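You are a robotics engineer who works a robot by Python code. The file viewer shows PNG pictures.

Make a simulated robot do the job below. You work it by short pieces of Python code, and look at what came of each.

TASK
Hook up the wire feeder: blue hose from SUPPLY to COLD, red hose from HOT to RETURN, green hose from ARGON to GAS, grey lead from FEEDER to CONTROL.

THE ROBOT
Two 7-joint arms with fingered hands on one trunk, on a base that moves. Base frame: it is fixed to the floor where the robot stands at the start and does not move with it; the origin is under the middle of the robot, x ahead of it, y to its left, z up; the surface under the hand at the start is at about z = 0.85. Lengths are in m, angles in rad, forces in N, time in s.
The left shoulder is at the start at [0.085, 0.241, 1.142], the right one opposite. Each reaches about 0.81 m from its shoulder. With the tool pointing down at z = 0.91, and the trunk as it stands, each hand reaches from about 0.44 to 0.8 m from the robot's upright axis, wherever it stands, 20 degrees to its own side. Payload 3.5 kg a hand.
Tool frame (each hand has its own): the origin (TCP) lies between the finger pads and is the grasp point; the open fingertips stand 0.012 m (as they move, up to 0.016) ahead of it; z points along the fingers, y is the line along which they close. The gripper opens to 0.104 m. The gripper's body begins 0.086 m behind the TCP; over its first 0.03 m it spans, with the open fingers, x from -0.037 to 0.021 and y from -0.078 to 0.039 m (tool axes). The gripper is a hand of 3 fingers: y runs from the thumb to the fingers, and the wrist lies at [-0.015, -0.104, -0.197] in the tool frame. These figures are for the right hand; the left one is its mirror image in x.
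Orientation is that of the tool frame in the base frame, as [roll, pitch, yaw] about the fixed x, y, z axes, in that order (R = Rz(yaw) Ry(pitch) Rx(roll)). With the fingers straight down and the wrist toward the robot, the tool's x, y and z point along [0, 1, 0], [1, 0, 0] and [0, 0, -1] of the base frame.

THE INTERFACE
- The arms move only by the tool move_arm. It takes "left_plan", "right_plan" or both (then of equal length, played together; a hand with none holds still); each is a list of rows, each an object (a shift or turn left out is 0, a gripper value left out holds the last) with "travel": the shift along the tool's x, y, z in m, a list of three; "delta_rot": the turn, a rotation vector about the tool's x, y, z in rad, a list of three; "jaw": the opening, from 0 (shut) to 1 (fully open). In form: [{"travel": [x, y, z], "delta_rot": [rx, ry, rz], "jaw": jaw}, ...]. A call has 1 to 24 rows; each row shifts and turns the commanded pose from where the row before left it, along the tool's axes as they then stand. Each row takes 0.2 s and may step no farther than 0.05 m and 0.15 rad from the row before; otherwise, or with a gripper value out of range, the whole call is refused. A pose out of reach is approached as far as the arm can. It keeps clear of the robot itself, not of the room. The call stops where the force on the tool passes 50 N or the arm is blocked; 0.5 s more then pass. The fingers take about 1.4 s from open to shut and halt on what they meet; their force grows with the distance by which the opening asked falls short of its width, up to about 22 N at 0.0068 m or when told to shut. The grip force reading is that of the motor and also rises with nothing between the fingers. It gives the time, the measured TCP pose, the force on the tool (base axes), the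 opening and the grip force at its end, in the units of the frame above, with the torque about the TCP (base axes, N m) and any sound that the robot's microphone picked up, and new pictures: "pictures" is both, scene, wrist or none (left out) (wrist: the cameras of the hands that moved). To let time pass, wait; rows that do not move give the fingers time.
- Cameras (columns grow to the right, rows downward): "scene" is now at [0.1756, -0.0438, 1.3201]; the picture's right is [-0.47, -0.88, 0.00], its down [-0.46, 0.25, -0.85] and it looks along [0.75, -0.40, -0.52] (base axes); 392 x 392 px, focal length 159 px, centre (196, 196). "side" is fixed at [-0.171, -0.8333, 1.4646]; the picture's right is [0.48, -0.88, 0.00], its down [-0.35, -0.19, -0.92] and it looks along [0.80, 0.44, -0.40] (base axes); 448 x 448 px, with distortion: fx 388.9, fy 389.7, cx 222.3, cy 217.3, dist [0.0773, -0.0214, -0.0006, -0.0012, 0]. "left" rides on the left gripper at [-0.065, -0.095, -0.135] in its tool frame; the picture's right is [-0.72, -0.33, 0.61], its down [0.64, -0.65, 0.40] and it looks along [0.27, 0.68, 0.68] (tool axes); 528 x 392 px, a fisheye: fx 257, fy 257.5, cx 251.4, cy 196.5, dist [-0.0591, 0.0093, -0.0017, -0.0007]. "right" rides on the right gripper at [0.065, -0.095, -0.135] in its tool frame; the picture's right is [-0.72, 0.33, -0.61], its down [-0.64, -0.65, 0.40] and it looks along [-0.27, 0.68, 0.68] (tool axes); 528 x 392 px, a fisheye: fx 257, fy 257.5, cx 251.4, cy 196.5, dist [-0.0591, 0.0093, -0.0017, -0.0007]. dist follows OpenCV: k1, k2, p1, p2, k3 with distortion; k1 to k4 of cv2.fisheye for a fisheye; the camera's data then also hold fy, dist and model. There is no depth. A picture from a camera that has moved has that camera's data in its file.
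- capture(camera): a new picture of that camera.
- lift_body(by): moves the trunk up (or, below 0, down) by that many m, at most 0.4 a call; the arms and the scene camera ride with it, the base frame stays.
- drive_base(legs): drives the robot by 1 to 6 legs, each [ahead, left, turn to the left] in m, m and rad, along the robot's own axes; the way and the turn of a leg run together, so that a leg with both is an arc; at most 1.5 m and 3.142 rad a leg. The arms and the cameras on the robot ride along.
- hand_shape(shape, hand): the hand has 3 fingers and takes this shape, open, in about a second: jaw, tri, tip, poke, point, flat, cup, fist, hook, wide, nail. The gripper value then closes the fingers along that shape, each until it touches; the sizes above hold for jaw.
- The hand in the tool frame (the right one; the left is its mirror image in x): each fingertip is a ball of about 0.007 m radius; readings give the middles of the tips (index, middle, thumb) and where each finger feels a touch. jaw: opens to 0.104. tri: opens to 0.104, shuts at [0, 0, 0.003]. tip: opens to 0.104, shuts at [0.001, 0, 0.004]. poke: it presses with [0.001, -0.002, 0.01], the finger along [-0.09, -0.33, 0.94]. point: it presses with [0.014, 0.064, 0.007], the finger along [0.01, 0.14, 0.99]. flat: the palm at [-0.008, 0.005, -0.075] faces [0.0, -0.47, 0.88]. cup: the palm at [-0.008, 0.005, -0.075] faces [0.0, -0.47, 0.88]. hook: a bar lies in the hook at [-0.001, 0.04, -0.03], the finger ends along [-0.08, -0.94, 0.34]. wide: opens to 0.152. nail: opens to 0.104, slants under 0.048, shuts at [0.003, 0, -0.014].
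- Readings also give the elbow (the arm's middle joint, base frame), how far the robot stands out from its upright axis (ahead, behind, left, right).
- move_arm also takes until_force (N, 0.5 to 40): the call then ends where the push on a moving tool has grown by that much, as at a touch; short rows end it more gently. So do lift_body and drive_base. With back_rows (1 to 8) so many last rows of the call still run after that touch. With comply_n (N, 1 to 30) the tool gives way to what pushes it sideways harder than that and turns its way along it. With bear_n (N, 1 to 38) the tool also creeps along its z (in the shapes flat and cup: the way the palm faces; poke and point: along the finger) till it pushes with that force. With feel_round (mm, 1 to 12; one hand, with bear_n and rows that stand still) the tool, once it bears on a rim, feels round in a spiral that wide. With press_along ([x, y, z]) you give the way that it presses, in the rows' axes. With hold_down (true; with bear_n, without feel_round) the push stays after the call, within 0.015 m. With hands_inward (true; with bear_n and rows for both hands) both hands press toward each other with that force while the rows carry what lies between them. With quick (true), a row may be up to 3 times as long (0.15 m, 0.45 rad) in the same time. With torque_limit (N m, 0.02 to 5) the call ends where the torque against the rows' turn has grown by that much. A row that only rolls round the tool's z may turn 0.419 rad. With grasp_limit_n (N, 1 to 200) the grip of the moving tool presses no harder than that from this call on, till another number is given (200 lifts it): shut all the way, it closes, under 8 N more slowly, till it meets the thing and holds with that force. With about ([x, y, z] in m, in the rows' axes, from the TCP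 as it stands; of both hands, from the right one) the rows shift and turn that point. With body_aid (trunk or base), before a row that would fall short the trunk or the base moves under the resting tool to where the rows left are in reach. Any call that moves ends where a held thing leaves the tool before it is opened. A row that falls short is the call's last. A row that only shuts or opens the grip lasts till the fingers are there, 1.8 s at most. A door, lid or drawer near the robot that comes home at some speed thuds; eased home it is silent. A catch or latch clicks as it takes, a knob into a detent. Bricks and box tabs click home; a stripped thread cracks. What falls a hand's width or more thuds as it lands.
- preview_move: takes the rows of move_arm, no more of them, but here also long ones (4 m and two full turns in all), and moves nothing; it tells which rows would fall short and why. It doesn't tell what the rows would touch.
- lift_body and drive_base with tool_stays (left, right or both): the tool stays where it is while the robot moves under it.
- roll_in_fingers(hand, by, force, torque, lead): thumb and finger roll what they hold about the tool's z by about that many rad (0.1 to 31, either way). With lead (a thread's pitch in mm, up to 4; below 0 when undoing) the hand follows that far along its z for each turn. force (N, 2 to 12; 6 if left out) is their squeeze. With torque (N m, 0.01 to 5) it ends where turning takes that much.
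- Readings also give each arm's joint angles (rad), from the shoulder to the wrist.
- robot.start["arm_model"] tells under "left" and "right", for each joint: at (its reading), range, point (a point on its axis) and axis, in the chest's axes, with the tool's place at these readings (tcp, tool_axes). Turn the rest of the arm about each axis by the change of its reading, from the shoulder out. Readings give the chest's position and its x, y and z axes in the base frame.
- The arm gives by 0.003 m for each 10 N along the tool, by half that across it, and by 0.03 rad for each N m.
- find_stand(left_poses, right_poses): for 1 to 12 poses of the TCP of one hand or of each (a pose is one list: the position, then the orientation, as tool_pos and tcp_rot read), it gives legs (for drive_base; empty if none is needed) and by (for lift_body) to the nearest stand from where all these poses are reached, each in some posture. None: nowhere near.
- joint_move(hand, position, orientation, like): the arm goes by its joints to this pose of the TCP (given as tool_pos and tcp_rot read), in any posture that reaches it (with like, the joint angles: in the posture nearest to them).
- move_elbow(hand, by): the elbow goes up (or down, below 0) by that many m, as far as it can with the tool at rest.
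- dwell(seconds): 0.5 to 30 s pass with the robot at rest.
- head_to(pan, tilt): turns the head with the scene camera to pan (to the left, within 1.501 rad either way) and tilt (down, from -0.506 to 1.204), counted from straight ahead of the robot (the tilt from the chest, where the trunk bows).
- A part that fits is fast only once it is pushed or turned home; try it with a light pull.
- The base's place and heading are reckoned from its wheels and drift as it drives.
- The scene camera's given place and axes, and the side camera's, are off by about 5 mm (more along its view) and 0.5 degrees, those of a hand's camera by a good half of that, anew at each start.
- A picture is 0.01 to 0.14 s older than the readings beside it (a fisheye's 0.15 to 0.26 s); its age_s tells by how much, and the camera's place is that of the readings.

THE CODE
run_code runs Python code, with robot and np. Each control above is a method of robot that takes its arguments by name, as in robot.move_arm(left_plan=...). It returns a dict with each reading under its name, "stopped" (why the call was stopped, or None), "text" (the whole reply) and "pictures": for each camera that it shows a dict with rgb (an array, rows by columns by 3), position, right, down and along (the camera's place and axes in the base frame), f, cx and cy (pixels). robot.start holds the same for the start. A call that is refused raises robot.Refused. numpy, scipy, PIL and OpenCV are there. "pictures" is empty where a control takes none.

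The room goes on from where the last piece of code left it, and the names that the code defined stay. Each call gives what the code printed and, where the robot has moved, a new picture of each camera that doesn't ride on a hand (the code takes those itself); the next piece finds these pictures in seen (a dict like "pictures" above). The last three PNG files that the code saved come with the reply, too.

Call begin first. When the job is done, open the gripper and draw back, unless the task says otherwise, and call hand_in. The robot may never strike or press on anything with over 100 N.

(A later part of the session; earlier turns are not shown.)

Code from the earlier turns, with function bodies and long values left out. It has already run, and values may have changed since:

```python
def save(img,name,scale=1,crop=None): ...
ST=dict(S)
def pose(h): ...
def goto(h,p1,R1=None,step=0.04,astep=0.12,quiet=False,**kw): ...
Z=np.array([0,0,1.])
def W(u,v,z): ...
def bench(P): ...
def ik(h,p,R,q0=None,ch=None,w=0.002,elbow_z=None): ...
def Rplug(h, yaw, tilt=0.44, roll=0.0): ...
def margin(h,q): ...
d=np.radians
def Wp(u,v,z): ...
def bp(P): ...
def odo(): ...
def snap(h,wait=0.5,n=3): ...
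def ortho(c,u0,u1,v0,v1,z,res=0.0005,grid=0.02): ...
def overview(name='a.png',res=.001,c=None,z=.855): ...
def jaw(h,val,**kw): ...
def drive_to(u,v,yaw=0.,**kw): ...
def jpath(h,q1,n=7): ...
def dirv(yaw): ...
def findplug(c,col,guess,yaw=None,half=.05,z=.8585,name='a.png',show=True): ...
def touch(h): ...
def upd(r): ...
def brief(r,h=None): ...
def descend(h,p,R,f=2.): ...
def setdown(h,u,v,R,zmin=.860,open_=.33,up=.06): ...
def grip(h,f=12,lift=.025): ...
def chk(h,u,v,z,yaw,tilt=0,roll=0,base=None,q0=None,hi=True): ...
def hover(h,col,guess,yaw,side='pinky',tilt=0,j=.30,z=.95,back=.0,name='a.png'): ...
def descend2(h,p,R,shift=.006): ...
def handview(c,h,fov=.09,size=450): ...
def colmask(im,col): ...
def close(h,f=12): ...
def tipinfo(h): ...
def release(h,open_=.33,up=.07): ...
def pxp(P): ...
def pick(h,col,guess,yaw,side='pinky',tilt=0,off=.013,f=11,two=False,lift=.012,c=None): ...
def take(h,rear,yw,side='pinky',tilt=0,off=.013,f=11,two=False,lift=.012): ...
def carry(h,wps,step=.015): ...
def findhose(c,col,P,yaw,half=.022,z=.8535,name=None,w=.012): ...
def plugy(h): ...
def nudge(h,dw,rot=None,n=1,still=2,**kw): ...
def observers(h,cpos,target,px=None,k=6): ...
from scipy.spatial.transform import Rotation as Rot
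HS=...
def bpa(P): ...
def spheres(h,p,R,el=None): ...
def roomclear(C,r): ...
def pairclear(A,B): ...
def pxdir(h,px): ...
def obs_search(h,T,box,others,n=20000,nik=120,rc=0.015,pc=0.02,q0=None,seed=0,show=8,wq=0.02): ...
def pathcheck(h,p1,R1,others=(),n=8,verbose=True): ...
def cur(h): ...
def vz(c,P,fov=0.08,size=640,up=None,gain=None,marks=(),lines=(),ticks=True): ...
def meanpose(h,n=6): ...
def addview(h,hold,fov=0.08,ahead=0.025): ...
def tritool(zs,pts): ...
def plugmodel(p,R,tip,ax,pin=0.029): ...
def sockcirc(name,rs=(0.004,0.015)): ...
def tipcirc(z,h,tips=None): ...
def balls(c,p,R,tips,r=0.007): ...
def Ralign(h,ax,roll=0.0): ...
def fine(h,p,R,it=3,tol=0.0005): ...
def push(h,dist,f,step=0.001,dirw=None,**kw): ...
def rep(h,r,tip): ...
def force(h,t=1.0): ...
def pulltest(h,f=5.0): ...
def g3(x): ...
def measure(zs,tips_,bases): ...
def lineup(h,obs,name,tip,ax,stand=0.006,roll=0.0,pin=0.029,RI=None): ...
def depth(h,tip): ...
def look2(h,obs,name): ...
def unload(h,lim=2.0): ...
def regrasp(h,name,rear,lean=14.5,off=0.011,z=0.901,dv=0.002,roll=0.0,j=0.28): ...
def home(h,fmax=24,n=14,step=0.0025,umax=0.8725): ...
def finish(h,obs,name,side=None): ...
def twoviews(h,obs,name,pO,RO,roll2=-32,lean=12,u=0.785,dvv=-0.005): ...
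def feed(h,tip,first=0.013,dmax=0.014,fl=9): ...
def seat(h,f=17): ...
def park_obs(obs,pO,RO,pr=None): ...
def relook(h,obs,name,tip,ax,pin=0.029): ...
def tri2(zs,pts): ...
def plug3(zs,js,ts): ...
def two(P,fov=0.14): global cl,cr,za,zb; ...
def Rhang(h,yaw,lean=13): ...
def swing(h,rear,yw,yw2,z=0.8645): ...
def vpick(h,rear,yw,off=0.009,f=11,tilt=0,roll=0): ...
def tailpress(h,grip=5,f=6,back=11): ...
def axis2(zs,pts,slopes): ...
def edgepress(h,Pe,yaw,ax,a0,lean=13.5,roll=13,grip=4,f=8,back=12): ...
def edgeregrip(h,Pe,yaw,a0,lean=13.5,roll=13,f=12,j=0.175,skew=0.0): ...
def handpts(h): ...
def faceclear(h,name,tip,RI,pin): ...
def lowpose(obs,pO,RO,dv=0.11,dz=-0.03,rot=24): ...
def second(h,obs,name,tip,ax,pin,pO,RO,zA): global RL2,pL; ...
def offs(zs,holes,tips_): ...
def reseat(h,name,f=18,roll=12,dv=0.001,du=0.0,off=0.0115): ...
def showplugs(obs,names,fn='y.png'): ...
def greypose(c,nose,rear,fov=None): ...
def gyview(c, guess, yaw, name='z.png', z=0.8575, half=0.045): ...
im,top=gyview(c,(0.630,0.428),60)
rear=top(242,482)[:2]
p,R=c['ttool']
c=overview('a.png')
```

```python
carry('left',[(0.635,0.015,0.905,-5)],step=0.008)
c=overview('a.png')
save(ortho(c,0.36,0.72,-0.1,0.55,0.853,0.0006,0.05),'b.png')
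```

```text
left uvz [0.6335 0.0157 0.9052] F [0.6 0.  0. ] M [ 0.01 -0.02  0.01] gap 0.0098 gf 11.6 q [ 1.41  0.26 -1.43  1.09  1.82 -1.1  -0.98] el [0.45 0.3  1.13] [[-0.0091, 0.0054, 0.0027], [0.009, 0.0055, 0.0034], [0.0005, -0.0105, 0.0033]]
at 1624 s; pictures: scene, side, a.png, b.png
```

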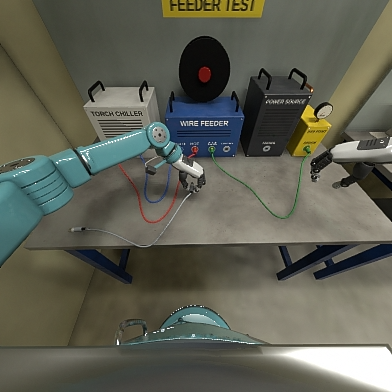

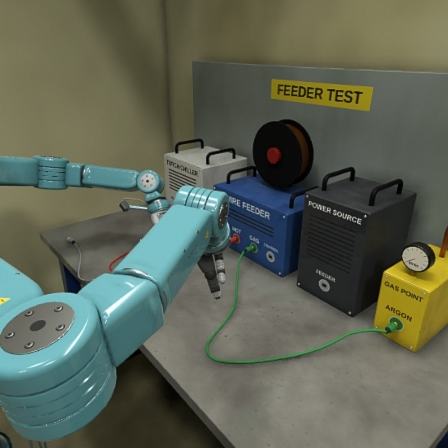

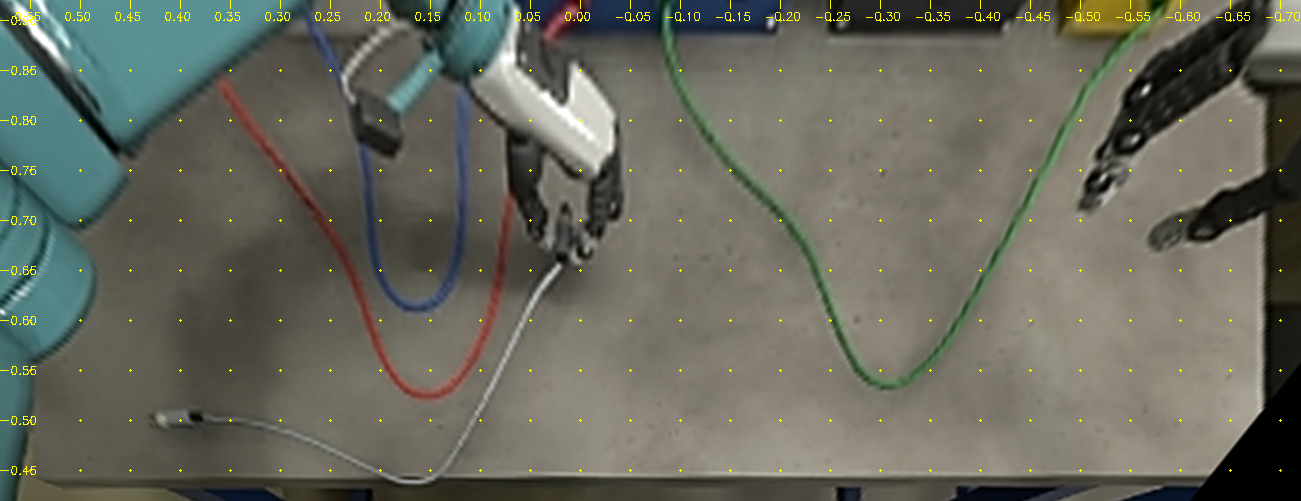

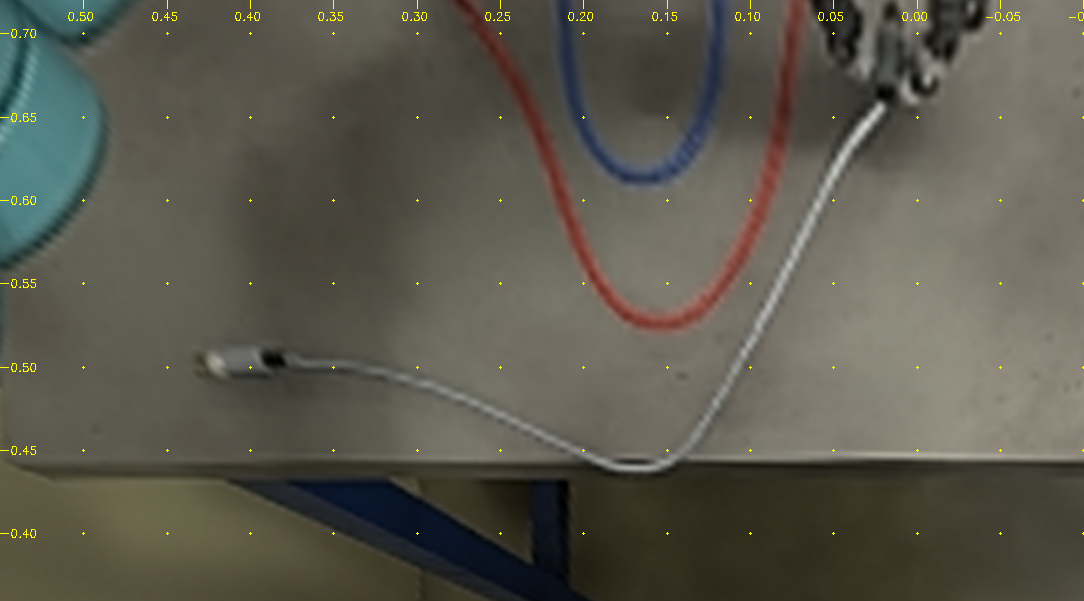

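```python
Rl=Rplug('left',d(-5),0,0)
setdown('left',0.638,0.005,Rl)
goto('left',Wp(0.60,0.12,0.98),Rplug('left',d(20),d(5),0),quiet=True)
goto('left',Wp(0.55,0.32,1.03),Rplug('left',d(55),d(10),0))
p=Wp(0.62,-0.12,1.0);R=Rplug('right',d(-15),0,0); print(pathcheck('right',p,R,[cur('left')],verbose=False))
goto('right',p,R)
c,_=hover('right','grey',(0.64,0.0),-5,z=0.90)
im,top=gyview(c,(0.626,0.006),-5)
```

```text
left uvz [0.6383 0.0046 0.8622] F [0.  0.  0.4] M [ 0.02  0.02 -0.03] gap 0.0099 gf 12.0 q [ 1.36  0.19 -1.46  0.95  1.84 -1.04 -1.08] el [0.45 0.28 1.11] [[-0.0081, 0.0058, 0.004], [0.0102, 0.0061, 0.0033], [0.0007, -0.0098, 0.0029]]
STOPPED stopped in row 8 (left hand): the force on the tool changed by as much as was asked; the commanded pose now li
left uvz [0.6385 0.0027 0.9243] F [-0.1  0.6 -0.8] M [0.03 0.02 0.  ] gap 0.0351 gf 0.0 q [ 1.45  0.22 -1.42  1.06  1.82 -1.12 -0.96] el [0.45 0.29 1.14] 
left uvz [0.5532 0.3212 1.0373] F [ 0.1 -0.3 -0.7] M [0.01 0.01 0.02] gap 0.035 gf 0.0 q [ 1.64  1.39 -1.41  2.2   1.32 -1.06  0.22] el [0.25 0.55 1.21] 
0.133
right uvz [ 0.619  -0.1212  0.9988] F [-0.   0.3  0.2] M [ 0.01 -0.01 -0.02] gap 0.0297 gf 0.0 q [ 1.47  0.72 -1.26  1.57  1.72 -1.16 -0.55] el [ 0.39 -0.4   1.16] 
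right uvz [0.6625 0.0011 0.8998] F [-0.1  0.4  1. ] M [0.02 0.01 0.02] gap 0.0297 gf 0.0 q [ 1.37  0.22 -1.33  0.98  1.7  -1.1  -0.9 ] el [ 0.45 -0.27  1.12]
at 1638 s; pictures: scene, side, z.png
```

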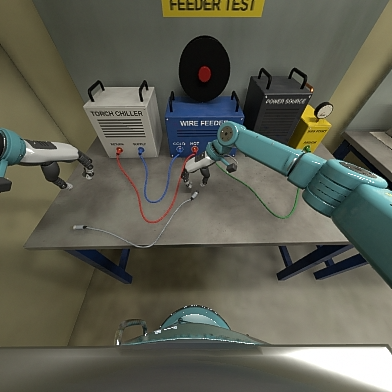

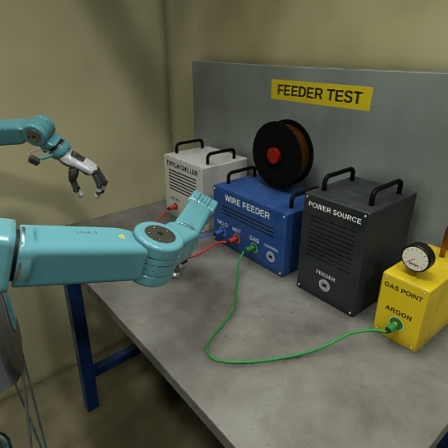

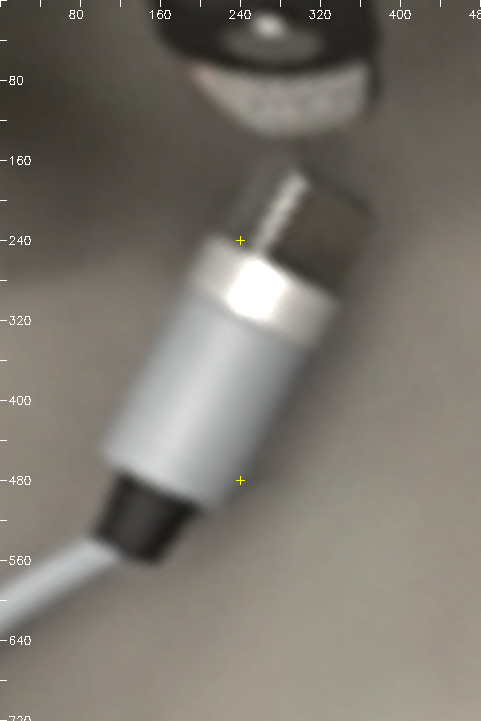

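```python
rear=top(153,485)[:2]; print(rear)
yw=-32
c,_=hover('right','grey',rear+0.015*np.array([np.cos(d(yw)),np.sin(d(yw))]),yw,z=0.90,back=0.03)
im1,top=gyview(c,rear,yw,name=None); print(bp(np.array(c['position'])))
R=Rplug('right',d(yw),0,0); p=Wp(rear[0],rear[1],0.90)+dirv(yw)*0.085+dirv(yw+90)*0.075
goto('right',p+Z*0.02,R,quiet=True); goto('right',p,R)
c2=snap('right',n=5); im2,top2=gyview(c2,rear,yw,name=None); print(bp(np.array(c2['position'])))
save(np.hstack([im1,im2]),'z.png')
```

```text
[0.6263 0.0169]
right uvz [ 0.6787 -0.0194  0.9008] F [1.1 0.  0. ] M [-0.01  0.03  0.01] gap 0.0297 gf 0.0 q [ 1.39  0.36 -1.43  1.24  1.41 -0.87 -0.2 ] el [ 0.43 -0.31  1.12] 
[ 0.575  -0.0695  1.0341]
right uvz [0.7397 0.0346 0.9002] F [0.2 0.1 0.9] M [-0.04  0.    0.01] gap 0.0297 gf 0.0 q [ 1.46 -0.06 -1.41  0.51  1.66 -0.88 -0.61] el [ 0.45 -0.18  1.14] 
[ 0.6357 -0.0171  1.0316]
at 1642 s; pictures: scene, side, z.png
```

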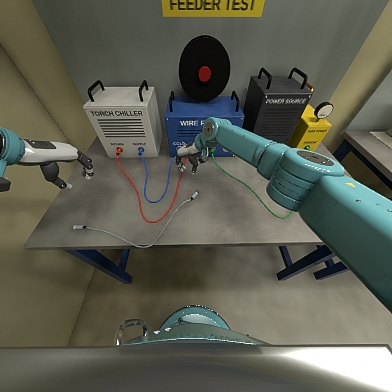

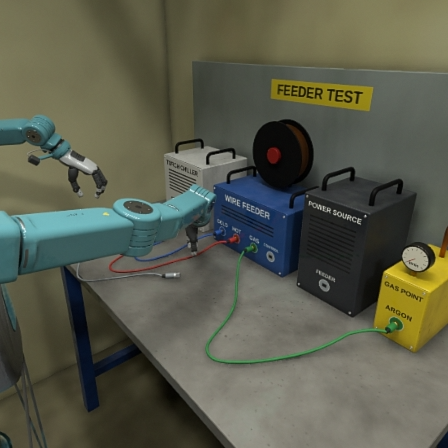

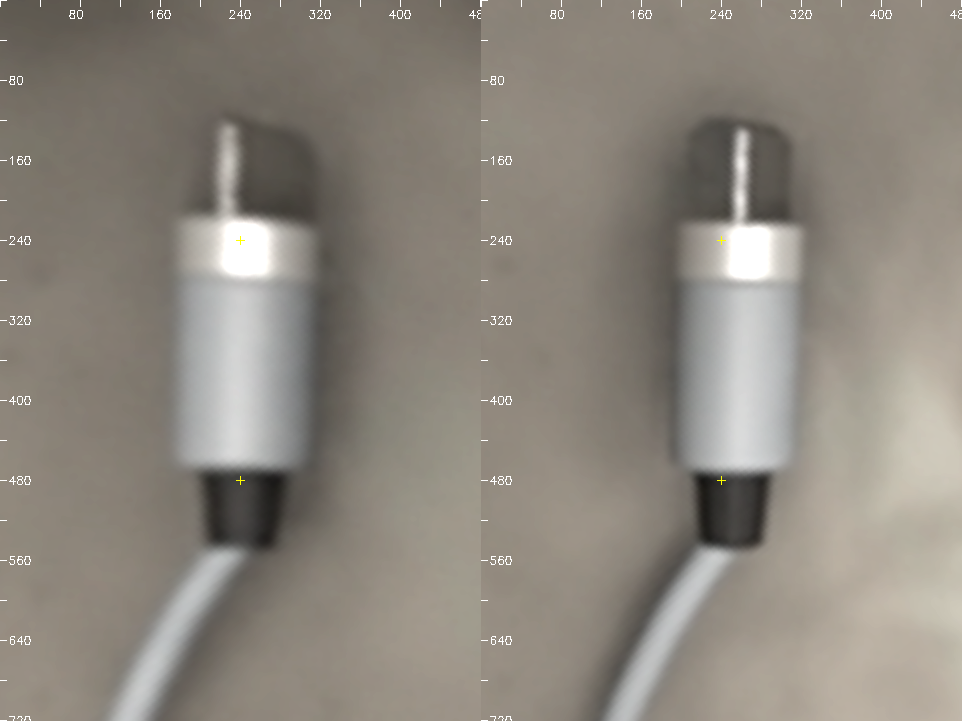

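```python
rear=gyview(c,rear,yw,name=None)[1](240,470)[:2]; print(rear)
goto('right',Wp(0.66,0.0,0.915),Rplug('right',d(-33),0,0),quiet=True)
vpick('right',rear,-33.5,off=0.0105,f=13)
c=snap('right'); p,R=c['ttool']
save(vz(c,p+R@np.array([-0.005,0,0.005]),fov=0.08,size=560)['im'],'z.png')
```

```text
[0.6274 0.0162]
right uvz [0.6367 0.0123 0.8627] F [0.2 0.4 0.4] M [-0.02 -0.01 -0.02] gap 0.0322 gf 0.0 q [ 1.39  0.35 -1.6   1.39  1.24 -0.74  0.11] el [ 0.43 -0.31  1.12] 
STOPPED stopped in row 8 (right hand): the force on the tool changed by as much as was asked; the commanded pose now l
want [0.6367 0.0113 0.8615]
right uvz [0.6362 0.0126 0.863 ] F [ 0.1 -0.3  3.3] M [-0.04  0.05 -0.02] gap 0.0103 gf 13.2 q [ 1.39  0.35 -1.6   1.39  1.24 -0.74  0.11] el [ 0.43 -0.31  1.12] [[0.0088, 0.0035, 0.0041], [-0.0091, 0.0049, 0.004], [0.0002, -0.0148, 0.0056]]
right uvz [0.6369 0.0123 0.8729] F [-0.2  0.9 -0.2] M [0.04 0.01 0.  ] gap 0.0095 gf 13.0 q [ 1.4   0.36 -1.6   1.41  1.25 -0.76  0.12] el [ 0.43 -0.31  1.12] [[0.0086, 0.0055, 0.0041], [-0.0093, 0.0048, 0.0032], [-0.0003, -0.011, 0.0031]]
  tips [[0.0083, 0.0089, 0.0042], [-0.0093, 0.0101, 0.0031], [0.0, -0.0162, 0.0039]]
at 1651 s; pictures: scene, side, z.png
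```

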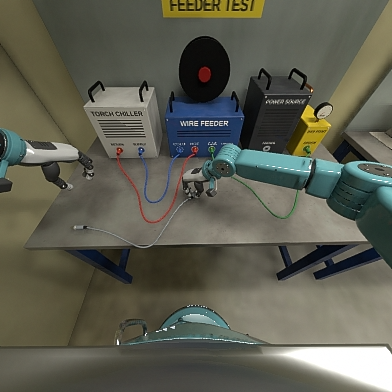

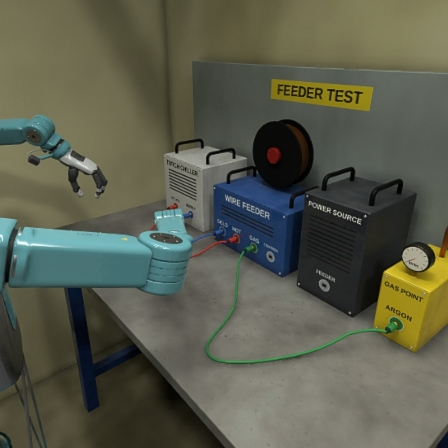

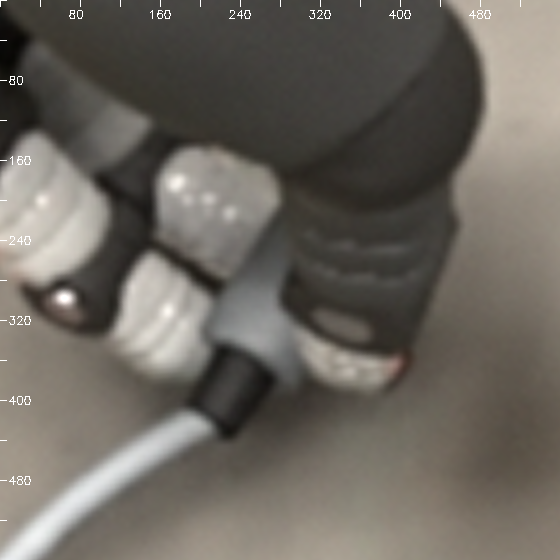

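```python
pH=Wp(0.63,0.02,0.92); RH=Rplug('right',d(-15),d(55),0)
print(pathcheck('right',pH,RH,[cur('left')],n=4))
q,e,ea,el,wr=ik('right',pH,RH,q0=np.array(ST['right_joint angles'])); A=spheres('right',pH,RH,el)
axw=-RH[:,0]; T=bp(pH+axw*0.03+RH[:,2]*0.004); C=T+bench(axw)*0.085; print(T,C)
res=obs_search('left',T,(C[0]-0.018,C[0]+0.018,C[1]-0.012,C[1]+0.024,C[2]-0.025,C[2]+0.025),[A],n=15000,nik=100,pc=0.015)
```

```text
0.25 [0.635 0.014 0.885] e 0.000 m 0.78 rc 0.018 pc 0.213 [ 1.4   0.38 -1.61  1.58  0.9  -0.8   0.26] [ 0.43 -0.31  1.12]
0.50 [0.634 0.016 0.897] e 0.000 m 0.79 rc 0.031 pc 0.201 [ 1.39  0.38 -1.63  1.72  0.58 -0.89  0.33] [ 0.43 -0.32  1.12]
0.75 [0.632 0.018 0.908] e 0.000 m 0.70 rc 0.043 pc 0.194 [ 1.37  0.38 -1.68  1.82  0.31 -0.98  0.35] [ 0.43 -0.32  1.11]
1.00 [0.63 0.02 0.92] e 0.000 m 0.63 rc 0.054 pc 0.192 [ 1.35  0.37 -1.74  1.88  0.05 -1.05  0.33] [ 0.43 -0.31  1.1 ]
0.01849058467104636
[0.6498 0.0147 0.9423] [0.6969 0.0021 1.0119]
cands 0
at 1651 s; pictures: none, as the robot has not moved
```

```python
for yaw_,lean_ in ((-15,55),(10,50)):
    pH=Wp(0.61,0.02,0.92); RH=Rplug('right',d(yaw_),d(lean_),0)
    q,e,ea,el,wr=ik('right',pH,RH,q0=np.array(ST['right_joint angles'])); A=spheres('right',pH,RH,el); print(e,margin('right',q))
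    axw=-RH[:,0]; T=bp(pH+axw*0.03+RH[:,2]*0.004); C=T+bench(axw)*0.11; print(T,C)
    res=obs_search('left',T,(C[0]-0.03,C[0]+0.035,C[1]-0.01,C[1]+0.05,C[2]-0.04,C[2]+0.03),[A],n=20000,nik=100,pc=0.012)
    if res: RES=(pH,RH,T,res)
```

```text
2.1997430966414644e-05 0.5639371466422503
[0.6298 0.0147 0.9423] [ 0.6907 -0.0016  1.0324]
cands 21
0 D 0.106 cam [0.662 0.039 1.041] tcp [0.6   0.137 0.906] (436, 140) q [ 1.52  0.14 -1.59  0.81  1.45 -1.78  0.95] m 0.23 rc 0.025 pc 0.012 el [0.46 0.26 1.15]
1 D 0.115 cam [ 0.661 -0.007  1.05 ] tcp [0.672 0.076 0.894] (356, 300) q [ 1.51  0.14 -1.57  1.    1.18 -1.43  1.19] m 0.54 rc 0.019 pc 0.017 el [0.46 0.26 1.15]
2 D 0.114 cam [0.664 0.038 1.048] tcp [0.592 0.138 0.92 ] (436, 140) q [ 1.54  0.15 -1.59  0.84  1.48 -1.84  1.06] m 0.17 rc 0.039 pc 0.015 el [0.46 0.27 1.16]
3 D 0.120 cam [0.664 0.029 1.056] tcp [0.647 0.115 0.902] (416, 200) q [ 1.53  0.14 -1.57  0.84  1.37 -1.56  0.84] m 0.45 rc 0.024 pc 0.019 el [0.46 0.26 1.16]
4 D 0.123 cam [ 0.675 -0.009  1.054] tcp [0.666 0.103 0.917] (396, 280) q [ 1.57  0.03 -1.61  0.8   1.21 -1.62  1.09] m 0.38 rc 0.042 pc 0.023 el [0.46 0.23 1.17]
5 D 0.124 cam [ 0.683 -0.005  1.053] tcp [0.647 0.109 0.922] (396, 280) q [ 1.58  0.03 -1.62  0.82  1.24 -1.74  1.29] m 0.27 rc 0.047 pc 0.014 el [0.46 0.23 1.17]
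6 D 0.128 cam [0.671 0.043 1.06 ] tcp [0.63  0.116 0.903] (416, 200) q [ 1.52  0.21 -1.55  0.91  1.46 -1.58  0.99] m 0.43 rc 0.024 pc 0.013 el [0.46 0.29 1.16]
7 D 0.131 cam [0.684 0.03  1.061] tcp [0.652 0.099 0.901] (396, 280) q [ 1.52  0.21 -1.55  0.98  1.36 -1.51  1.28] m 0.49 rc 0.023 pc 0.013 el [0.46 0.29 1.16]
1.534674941304749e-05 0.6170818836640279
[0.632  0.0239 0.9404] [0.7016 0.0362 1.0247]
cands 34
0 D 0.105 cam [0.672 0.035 1.037] tcp [0.605 0.126 0.9  ] (416, 200) q [ 1.52  0.16 -1.59  0.87  1.45 -1.75  1.18] m 0.26 rc 0.021 pc 0.020 el [0.46 0.27 1.15]
1 D 0.110 cam [0.673 0.071 1.03 ] tcp [0.538 0.113 0.924] (436, 140) q [ 1.48  0.28 -1.58  0.97  1.86 -1.86  1.51] m 0.15 rc 0.028 pc 0.013 el [0.45 0.31 1.15]
2 D 0.114 cam [0.673 0.077 1.033] tcp [0.542 0.116 0.92 ] (436, 140) q [ 1.48  0.31 -1.57  0.99  1.84 -1.82  1.45] m 0.19 rc 0.024 pc 0.016 el [0.45 0.32 1.14]
3 D 0.119 cam [0.68  0.041 1.048] tcp [0.593 0.124 0.917] (416, 200) q [ 1.54  0.18 -1.58  0.92  1.53 -1.81  1.35] m 0.20 rc 0.038 pc 0.019 el [0.46 0.28 1.16]
4 D 0.121 cam [0.675 0.038 1.052] tcp [0.591 0.124 0.922] (416, 200) q [ 1.56  0.21 -1.6   1.    1.52 -1.81  1.46] m 0.19 rc 0.043 pc 0.017 el [0.46 0.28 1.17]
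5 D 0.120 cam [0.696 0.03  1.042] tcp [0.621 0.117 0.907] (396, 280) q [ 1.54  0.12 -1.59  0.86  1.4  -1.77  1.47] m 0.24 rc 0.030 pc 0.021 el [0.46 0.26 1.16]
6 D 0.121 cam [0.675 0.076 1.041] tcp [0.54  0.116 0.933] (436, 140) q [ 1.51  0.31 -1.59  1.01  1.88 -1.86  1.55] m 0.15 rc 0.039 pc 0.020 el [0.45 0.31 1.15]
7 D 0.123 cam [0.672 0.048 1.054] tcp [0.584 0.119 0.918] (416, 200) q [ 1.55  0.27 -1.6   1.1   1.57 -1.76  1.57] m 0.25 rc 0.039 pc 0.012 el [0.46 0.3  1.17]
at 1651 s; pictures: none, as the robot has not moved
```

```python
pH,RH,T,res=RES; o=res[5]
goto('right',Wp(0.62,0.01,0.905),Rplug('right',d(-15),d(20),0),step=0.012,astep=0.06,quiet=True)
goto('right',pH,RH,step=0.012,astep=0.06)
pre=o['p']+W(-0.02,0.08,0.07)
w=pathcheck('left',pre,o['R'],[cur('right')],verbose=False); print(w); assert w>0.02
goto('left',pre,o['R'])
w=pathcheck('left',o['p'],o['R'],[cur('right')],n=4,verbose=False); print(w); assert w>0.012
goto('left',o['p'],o['R'],step=0.02)
c=snap('left',n=6); ch=snap('right'); p,R=ch['ttool']
z=vz(c,p+R@np.array([-0.028,0,0.006]),fov=0.05,up=-R[:,2]); save(z['im'],'z.png'); save(c['rgb'],'b.png',2)
print('cam in tool',(R.T@(np.array(c['position'])-p)).round(3))
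```

```text
right uvz [0.61   0.0191 0.9203] F [-0.6 -0.6  0.4] M [ 0.02  0.02 -0.01] gap 0.0096 gf 13.1 q [ 1.39  0.57 -1.72  1.9   0.44 -0.51 -0.17] el [ 0.41 -0.37  1.12] [[0.008, 0.0049, 0.0041], [-0.0087, 0.0059, 0.0033], [0.0005, -0.0107, 0.0028]]
0.0967256320470019
left uvz [0.6003 0.1962 0.9767] F [-0.7  0.1  0.6] M [-0.02  0.02  0.  ] gap 0.035 gf 0.1 q [ 1.7   0.44 -1.64  1.25  1.54 -1.84  1.53] el [0.45 0.35 1.2 ] 
0.02123249490051572
left uvz [0.6212 0.1189 0.9057] F [-0.2  0.8  0.2] M [ 0.02 -0.   -0.01] gap 0.035 gf 0.0 q [ 1.57  0.12 -1.65  0.86  1.47 -1.74  1.47] el [0.46 0.26 1.16] 
cam in tool [-0.15  -0.003 -0.012]
at 1662 s; pictures: scene, side, z.png, b.png
```

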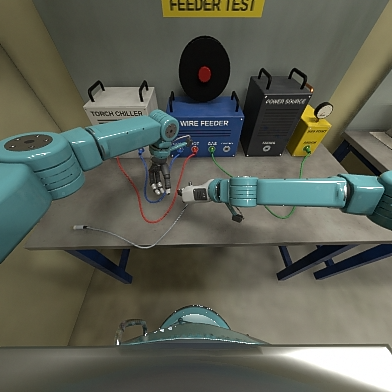

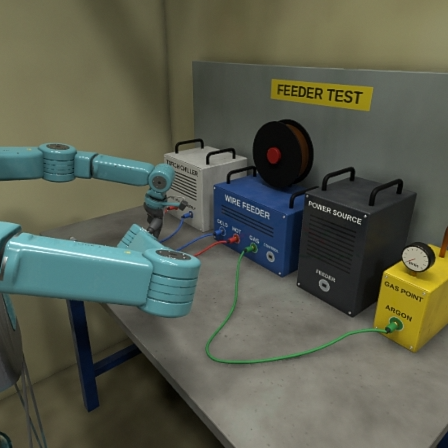

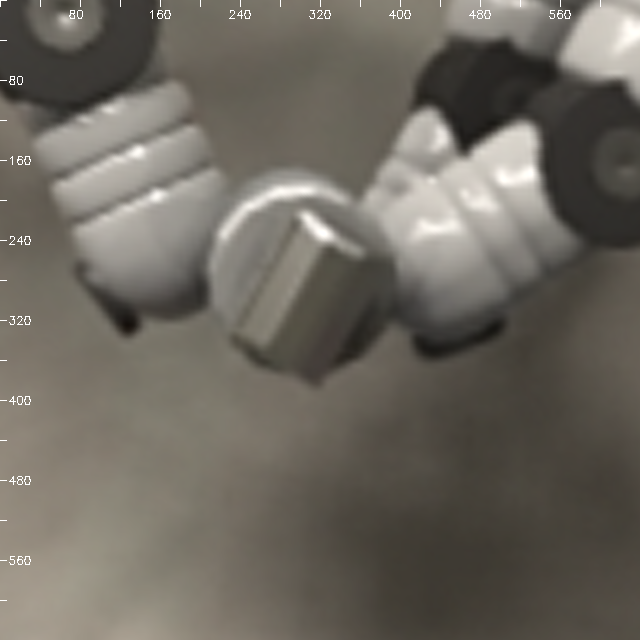

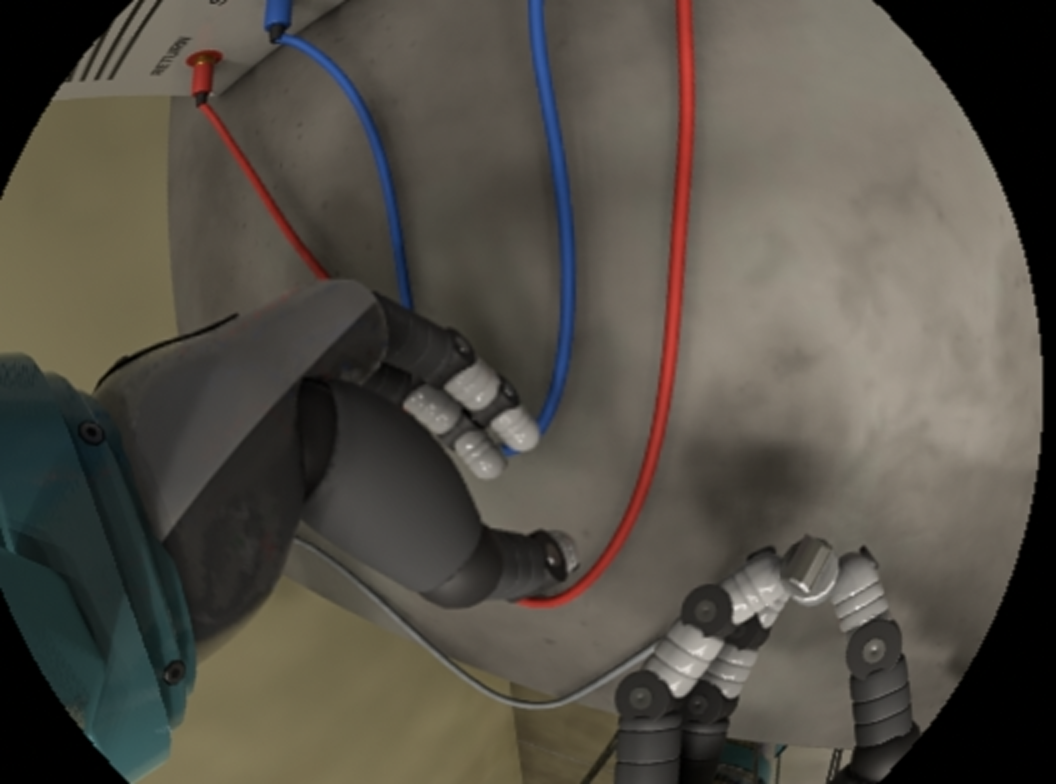

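```python
z['tp']=(p,R); zE=z
R2=Rplug('right',d(-10),d(5),0); p2=Wp(0.625,0.0,0.91)
w=pathcheck('right',p2,R2,[cur('left')],n=4,verbose=False); print(w)
if w>0.008:
    goto('right',p2,R2,step=0.01,astep=0.06)
    zS=addview('left','right',fov=0.06,ahead=0.02); save(zS['im'],'z.png'); p,R=zS['tp']; print('cam in tool',(R.T@(np.array(zS['c']['position'])-p)).round(3))
```

```text
0.007599590928153661
at 1662 s; pictures: none, as the robot has not moved
```

```python
print(HS)
pl,Rl=pose('left'); goto('left',pl+W(0,0.035,0.01),Rl,quiet=True)
w=pathcheck('right',p2,R2,[cur('left')],n=4,verbose=False); print(w); assert w>0.01
goto('right',p2,R2,step=0.01,astep=0.06)
zS=addview('left','right',fov=0.06,ahead=0.02); save(zS['im'],'z.png'); p,R=zS['tp']; print('cam in tool',(R.T@(np.array(zS['c']['position'])-p)).round(3))
```

```text
[[ 0.     0.02   0.003  0.014]
 [ 0.    -0.02   0.003  0.012]
 [ 0.     0.04  -0.04   0.028]
 [ 0.    -0.04  -0.04   0.02 ]
 [ 0.     0.02  -0.08   0.04 ]
 [-0.005 -0.025 -0.095  0.04 ]
 [-0.008 -0.06  -0.135  0.058]
 [-0.015 -0.104 -0.197  0.055]
 [ 0.065 -0.095 -0.135  0.028]
 [ 0.06  -0.11  -0.17   0.03 ]]
0.039183042214902125
right uvz [0.6235 0.0006 0.9094] F [ 0.  -0.6  0. ] M [-0.01  0.02  0.  ] gap 0.0092 gf 13.5 q [ 1.61  0.4  -1.79  1.44  1.75 -0.68 -0.5 ] el [ 0.44 -0.32  1.18] [[0.0084, 0.0056, 0.0037], [-0.0096, 0.005, 0.0038], [0.0001, -0.0106, 0.0038]]
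cam in tool [-0.072  0.079 -0.138]
at 1668 s; pictures: scene, side, z.png
```

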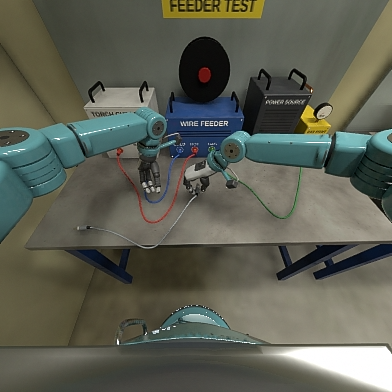

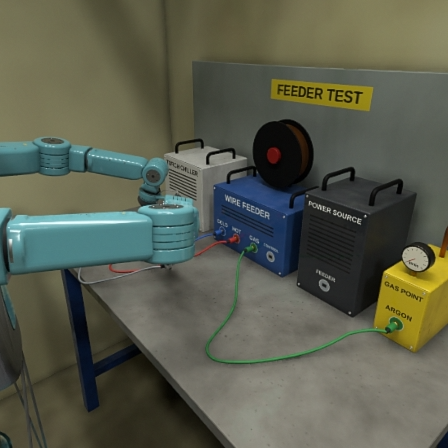

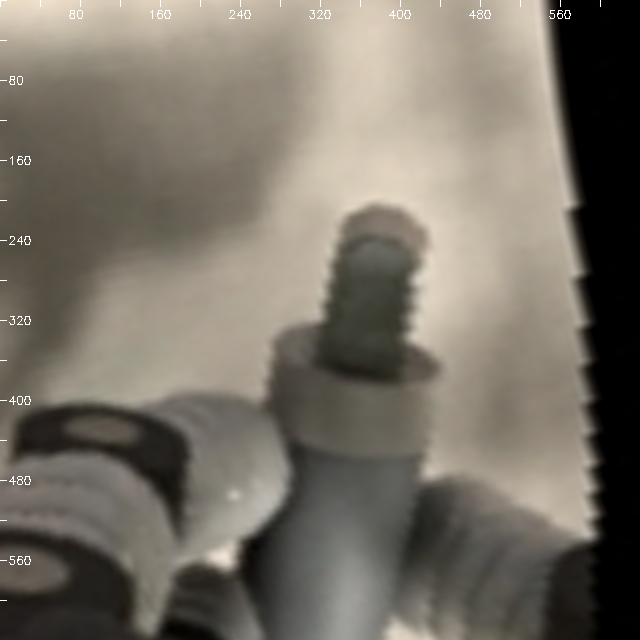

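```python
tip,ax0=measure([zE,zS],[(305,298),(385,221)],[(302,272),(357,355)])
def Rhold(h,a,zref,lean):
    z=zref*np.cos(lean)+a*np.sin(lean); aa=a*np.cos(lean)-zref*np.sin(lean); x=aa if h=='left' else -aa
    return np.stack([x,np.cross(z,x),z],1)
def rotv(a,deg): return Rot.from_rotvec(np.asarray(a)*d(deg)).as_matrix()
def Hcfg(Pb,yaw,lean,roll0,k,thL,phi0,turn,hold='right'):
    # phi0: angle of the pin's long axis about a, from the hand's "up" (-z); turn: plug turn relative to the hand, about a
    wr='left' if hold=='right' else 'right'
    R0=Rplug(hold,d(yaw),d(lean),0); a=R0[:,0]*(1 if hold=='left' else -1); R0=rotv(a,roll0)@R0
    P=Wp(*Pb); pin=P+a*0.027+R0[:,2]*0.004
    l=rotv(a,phi0)@(-R0[:,2]); y=rotv(a,90+90*k)@l; RL=np.stack([np.cross(y,-a),y,-a],1); pL=pin+a*0.004
    RL2=rotv(a,thL)@RL
    R1=Rhold(hold,a,rotv(a,thL-turn)@R0[:,2],d(13.5))
    return (P,R0),(pL,RL),(pL,RL2),(P,R1)
def Hscore(cfg,hold='right',qs=None,verbose=False):
    wr='left' if hold=='right' else 'right'; out=[];S_=[];m=9;rc=9
    q={h:np.array(ST[h+'_joint angles']) for h in ('left','right')} if qs is None else dict(qs)
    for h,(p,R) in zip((hold,wr,wr,hold),cfg):
        q[h],e,ea,el,_=ik(h,p,R,q0=q[h])
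        if e>0.001 or ea>0.01: return None
        m=min(m,margin(h,q[h])); A=spheres(h,p,R,el); rc=min(rc,roomclear(*A)); S_.append((A[0][2:],A[1][2:])); out.append(q[h].copy())
    pc=min(pairclear(S_[0],S_[1]),pairclear(S_[0],S_[2]),pairclear(S_[3],S_[2]))
    return m,rc,pc,out
import time; t0=time.time(); rng=np.random.default_rng(1); res=[]
while time.time()-t0<45:
    par=((0.58,rng.choice([0.0,0.05]),rng.choice([0.92,0.94])),rng.choice([0,20,40,60]),rng.choice([45,55,65]),rng.choice([-40,-20,0]),rng.choice([0,2,1,3]),rng.choice([-70,-50,-35]))
    cfg=Hcfg(*par,-28.6,-70)
    if min(roomclear(*spheres(h,*x)) for h,x in zip(('right','left','left','right'),cfg))<0.015: continue
    s=Hscore(cfg)
    if s and s[2]>0.0: res.append((par,s))
res.sort(key=lambda x:-x[1][0]); print(len(res))
for par,s in res[:14]: print([np.round(x,2).tolist() for x in par],'m %.2f rc %.3f pc %.3f'%s[:3],s[3][1].round(1),s[3][2].round(1))
```

```text
tip [-0.0315 -0.0015  0.0036] [np.float64(0.38), np.float64(0.38)] base [-0.0186 -0.0016  0.0032] [np.float64(0.33), np.float64(0.33)] len 0.0129 yaw/pitch [0.2 1.8]
38
[[0.58, 0.05, 0.92], 40, 55, 0, 1, -70] m 0.71 rc 0.031 pc 0.026 [ 1.5  0.5 -1.5  1.6  1.4 -1.3  1.4] [ 1.1  0.5 -1.   1.3  1.8 -1.2 -0.3]
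[[0.58, 0.0, 0.92], 40, 45, -20, 1, -35] m 0.55 rc 0.037 pc 0.026 [ 1.4  0.4 -1.4  1.4  1.6 -1.1  0.9] [ 1.2  0.4 -1.1  1.3  1.8 -1.1  0. ]
[[0.58, 0.05, 0.92], 40, 65, -20, 1, -70] m 0.55 rc 0.016 pc 0.026 [ 1.5  0.6 -1.5  1.7  1.2 -1.1  1.2] [ 1.2  0.5 -1.   1.3  1.9 -1.3 -0.7]
[[0.58, 0.05, 0.94], 20, 45, 0, 1, -35] m 0.54 rc 0.024 pc 0.026 [ 1.5  0.4 -1.4  1.2  1.6 -1.4  0.8] [ 1.3  0.4 -1.2  1.1  1.8 -1.4  0.1]
[[0.58, 0.05, 0.92], 40, 55, -40, 1, -35] m 0.53 rc 0.035 pc 0.026 [ 1.3  0.6 -1.3  1.6  1.6 -1.   0.5] [ 1.2  0.5 -1.1  1.3  1.9 -1.2 -0.4]
[[0.58, 0.05, 0.94], 20, 45, -20, 1, -35] m 0.51 rc 0.057 pc 0.026 [ 1.4  0.4 -1.3  1.2  1.7 -1.4  0.4] [ 1.3  0.3 -1.1  0.8  1.9 -1.5 -0.4]
[[0.58, 0.05, 0.94], 40, 55, -40, 1, -50] m 0.50 rc 0.065 pc 0.026 [ 1.3  0.6 -1.3  1.6  1.6 -1.   0.5] [ 1.2  0.4 -1.   1.1  2.  -1.3 -0.7]
[[0.58, 0.0, 0.92], 60, 65, -40, 1, -50] m 0.47 rc 0.016 pc 0.026 [ 1.5  0.5 -1.5  1.8  1.  -1.   1.4] [ 1.2  0.5 -1.2  1.6  1.6 -0.8 -0.1]
[[0.58, 0.0, 0.94], 60, 65, -40, 1, -50] m 0.43 rc 0.036 pc 0.026 [ 1.5  0.5 -1.5  1.8  1.  -1.1  1.4] [ 1.2  0.6 -1.2  1.6  1.6 -0.9 -0.1]
[[0.58, 0.05, 0.92], 20, 65, -20, 1, -70] m 0.42 rc 0.016 pc 0.026 [ 1.5  0.5 -1.5  1.6  1.4 -1.1  0.6] [ 1.3  0.2 -1.1  0.8  1.9 -1.6 -1.1]
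[[0.58, 0.05, 0.94], 0, 55, 0, 1, -50] m 0.40 rc 0.028 pc 0.026 [ 1.5  0.3 -1.4  1.2  1.6 -1.4  0.5] [ 1.4  0.1 -1.2  0.7  1.9 -1.6 -0.6]
[[0.58, 0.05, 0.94], 20, 45, 0, 1, -70] m 0.34 rc 0.074 pc 0.026 [ 1.5  0.4 -1.4  1.2  1.6 -1.4  0.8] [ 1.3  0.1 -1.   0.5  2.  -1.7 -0.8]
[[0.58, 0.05, 0.94], 20, 45, -20, 1, -50] m 0.34 rc 0.069 pc 0.026 [ 1.4  0.4 -1.3  1.2  1.7 -1.4  0.4] [ 1.3  0.1 -1.   0.5  2.  -1.7 -0.8]
[[0.58, 0.0, 0.94], 60, 45, -40, 2, -35] m 0.33 rc 0.065 pc 0.032 [ 1.6  0.2 -1.5  1.1  1.7 -1.7  2.3] [ 1.6  0.4 -1.5  1.5  1.5 -1.4  2. ]
at 1668 s; pictures: none, as the robot has not moved
```

```python
goto('left',Wp(0.60,0.22,1.0),pose('left')[1],quiet=True)
cfg=Hcfg((0.58,0.05,0.92),40,55,0,1,-70,-28.6,-70); (P0,R0),(pL,RL),_,_=cfg
print(pathcheck('right',P0,R0,[cur('left')],n=5,verbose=False))
goto('right',P0,R0,step=0.012,astep=0.06)
def Hleft(hold,tip,ax,phi,k):
    p,R=pose(hold); a=R@ax; T_=p+R@tip; up=-R[:,2]; up=up-a*(up@a); up/=np.linalg.norm(up)
    y=rotv(a,phi+90+90*k)@up; RL=np.stack([np.cross(y,-a),y,-a],1); return T_-a*0.0015,RL,a,T_
axH=np.array([-1,0,0.015]);axH/=np.linalg.norm(axH)
pL,RL,a,T_=Hleft('right',tip,axH,-28.6,1)
jaw('left',0.27)
pre=pL+a*0.06
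w=pathcheck('left',pre,RL,[cur('right')],n=6,verbose=False); print(w); assert w>0.015
goto('left',pre,RL,step=0.025)
goto('left',pL+a*0.02,RL,step=0.008)
def Hlook(hold,tip,ax,pin=0.0129,fov=0.08):
    wr='left' if hold=='right' else 'right'
    c1=snap(wr); c2=snap(hold); p,R=c2['ttool']; pw,Rw=c1['ttool']; T_=p+R@tip
    z1=vz(c1,T_-R@ax*0.01,fov=fov,size=560,lines=plugmodel(p,R,tip,ax,pin),marks=[pw+Rw[:,2]*0.004]); z2=vz(c2,T_-R@ax*0.015,fov=fov,size=560,lines=plugmodel(p,R,tip,ax,pin),marks=[pw+Rw[:,2]*0.004])
    z1['tp']=(p,R); z2['tp']=(p,R)
    save(np.hstack([z1['im'],z2['im']]),'z.png'); print('tip in wrench frame',(Rw.T@(T_-pw)).round(4)); return z1,z2
z1,z2=Hlook('right',tip,axH)
```

```text
0.04535367094171805
right uvz [0.5795 0.0482 0.9204] F [-0.3 -0.1 -0.1] M [-0.04  0.01 -0.04] gap 0.0103 gf 13.3 q [ 1.27  0.58 -1.55  1.74  1.83 -0.42 -1.9 ] el [ 0.4  -0.37  1.1 ] [[0.0092, 0.0042, 0.004], [-0.0091, 0.0044, 0.0035], [0.0003, -0.0109, 0.0027]]
0.05651536380018739
left uvz [0.6192 0.0849 0.9908] F [ 0.3 -0.4 -1.4] M [ 0.01 -0.01  0.02] gap 0.0284 gf 0.0 q [ 1.64  0.53 -1.52  1.51  1.52 -1.3   1.28] el [0.44 0.38 1.2 ] 
left uvz [0.6029 0.0698 0.959 ] F [ 0.  -0.5  0.4] M [ 0.01 -0.03  0.01] gap 0.0284 gf 0.1 q [ 1.58  0.51 -1.54  1.55  1.47 -1.25  1.34] el [0.44 0.37 1.18] 
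tip in wrench frame [-0.0021  0.0015  0.0193]
at 1679 s; pictures: scene, side, z.png
```

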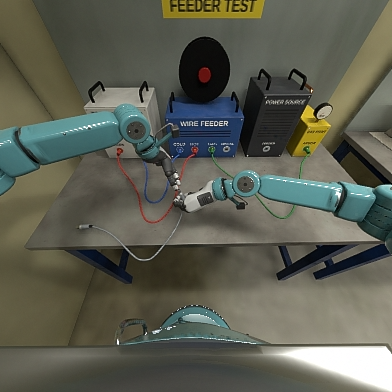

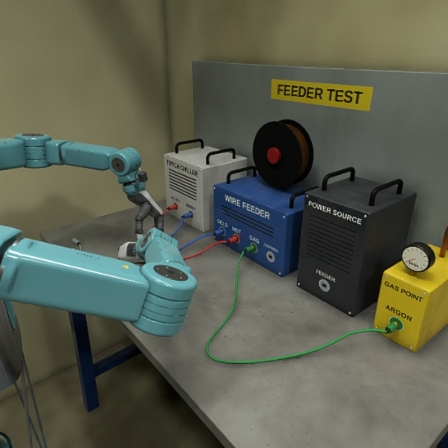

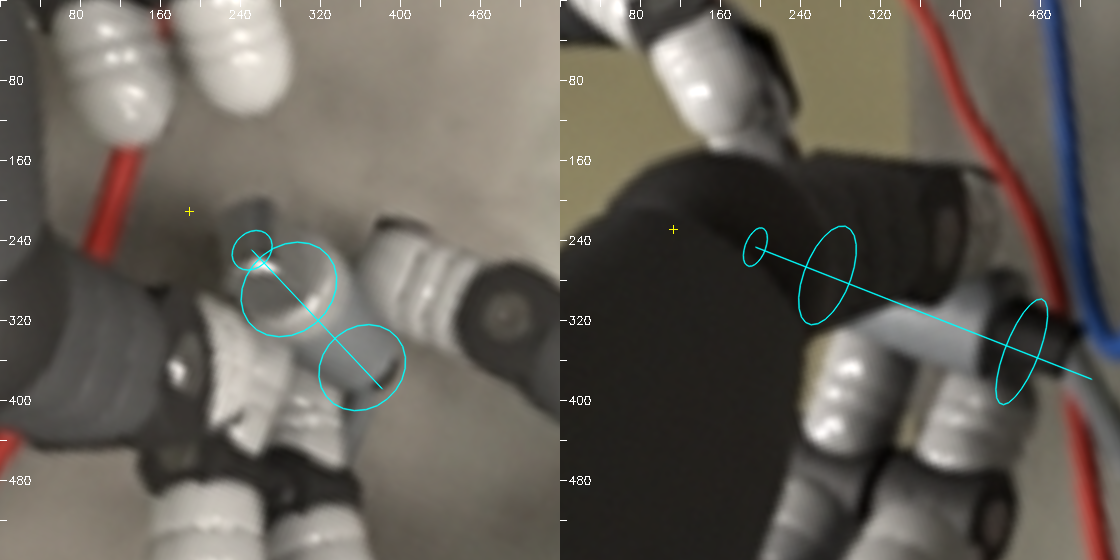

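```python
pw,Rw=pose('left')
goto('left',pw+Rw@np.array([-0.0016,0.002,0.0205]),RL,step=0.002,until_force=2)
z1,z2=Hlook('right',tip,axH); tipinfo('left'); brief(None,'right')
```

```text
left uvz [0.5977 0.0584 0.9424] F [ 0.8 -0.3  0.2] M [ 0.01 -0.01 -0.06] gap 0.0284 gf 0.0 q [ 1.55  0.5  -1.55  1.57  1.42 -1.22  1.4 ] el [0.44 0.37 1.17] 
tip in wrench frame [ 0.002  -0.0011 -0.0013]
  tips [[-0.0094, 0.0209, 0.0046], [0.0093, 0.021, 0.0038], [0.0005, -0.0224, 0.0031]]
right uvz [0.5794 0.0485 0.9203] F [-0.   0.3 -0.5] M [-0.01 -0.    0.03] gap 0.0103 gf 12.7 q [ 1.26  0.58 -1.55  1.73  1.83 -0.42 -1.91] el [ 0.4  -0.37  1.1 ] [[0.008, 0.0049, 0.0041], [-0.0085, 0.0048, 0.0036], [0.0005, -0.0114, 0.0034]]
at 1683 s; pictures: scene, side, z.png
```

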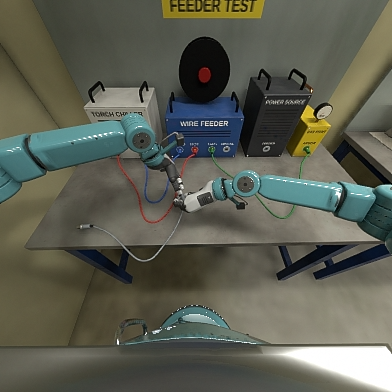

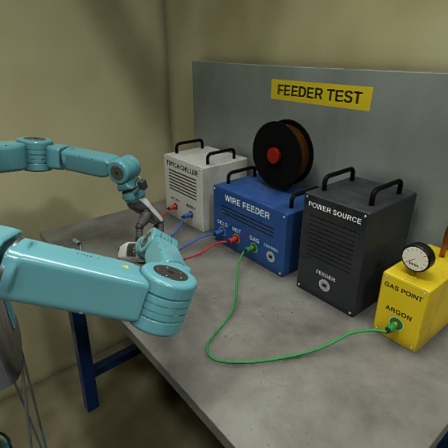

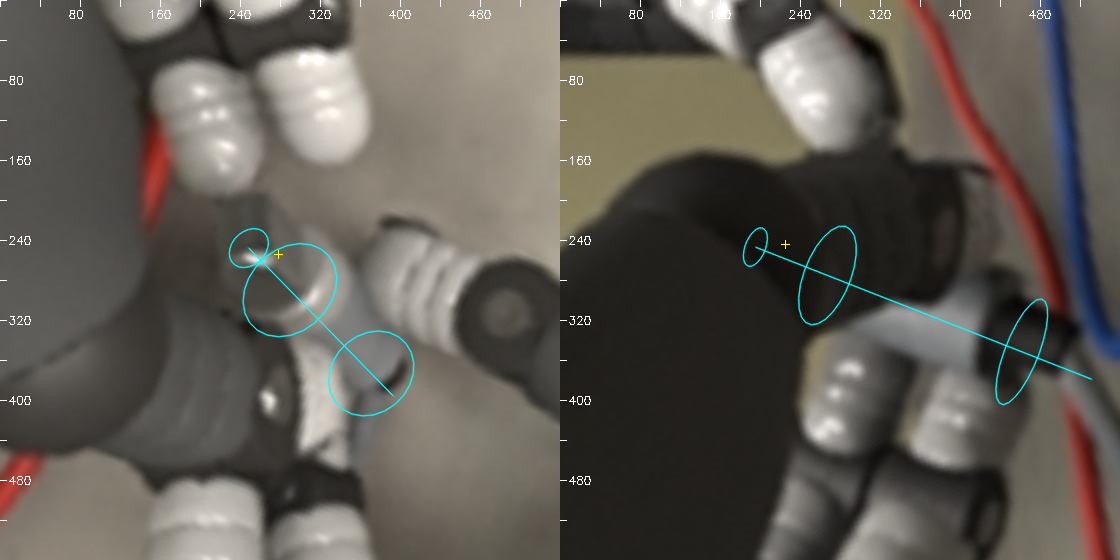

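```python
pw,Rw=pose('left')
for k in range(3):
    pw,Rw=pose('left'); p,R=pose('right'); e=Rw.T@(p+R@tip-pw)-np.array([0.0,-0.001,-0.0013]); print(e.round(4))
    if np.abs(e).max()<0.0008: break
    nudge('left',Rw@e*0.8,n=2)
close('left',5); brief(None,'right'); tipinfo('left')
z1,z2=Hlook('right',tip,axH)
```

```text
[ 0.0019 -0.0006 -0.0004]
[-0.0002 -0.0007 -0.    ]
left uvz [0.5978 0.0606 0.942 ] F [2.  0.1 0.3] M [ 0.07 -0.06 -0.02] gap 0.0039 gf 5.3 q [ 1.55  0.5  -1.55  1.58  1.41 -1.22  1.4 ] el [0.44 0.37 1.17] [[-0.0049, 0.0049, 0.0045], [0.0041, 0.0063, 0.0104], [0.0001, -0.0057, 0.0019]]
right uvz [0.579  0.0482 0.9205] F [-1.7 -0.6  0.1] M [-0.05  0.01  0.01] gap 0.0098 gf 13.1 q [ 1.27  0.58 -1.55  1.73  1.83 -0.42 -1.91] el [ 0.4  -0.37  1.1 ] [[0.0087, 0.0051, 0.0038], [-0.0088, 0.0047, 0.0032], [0.0005, -0.0114, 0.0028]]
  tips [[-0.0094, 0.0048, 0.0048], [0.0077, 0.0096, 0.0048], [-0.0002, -0.0122, 0.0032]]
tip in wrench frame [-0.0009 -0.0019 -0.001 ]
at 1687 s; pictures: scene, side, z.png
```

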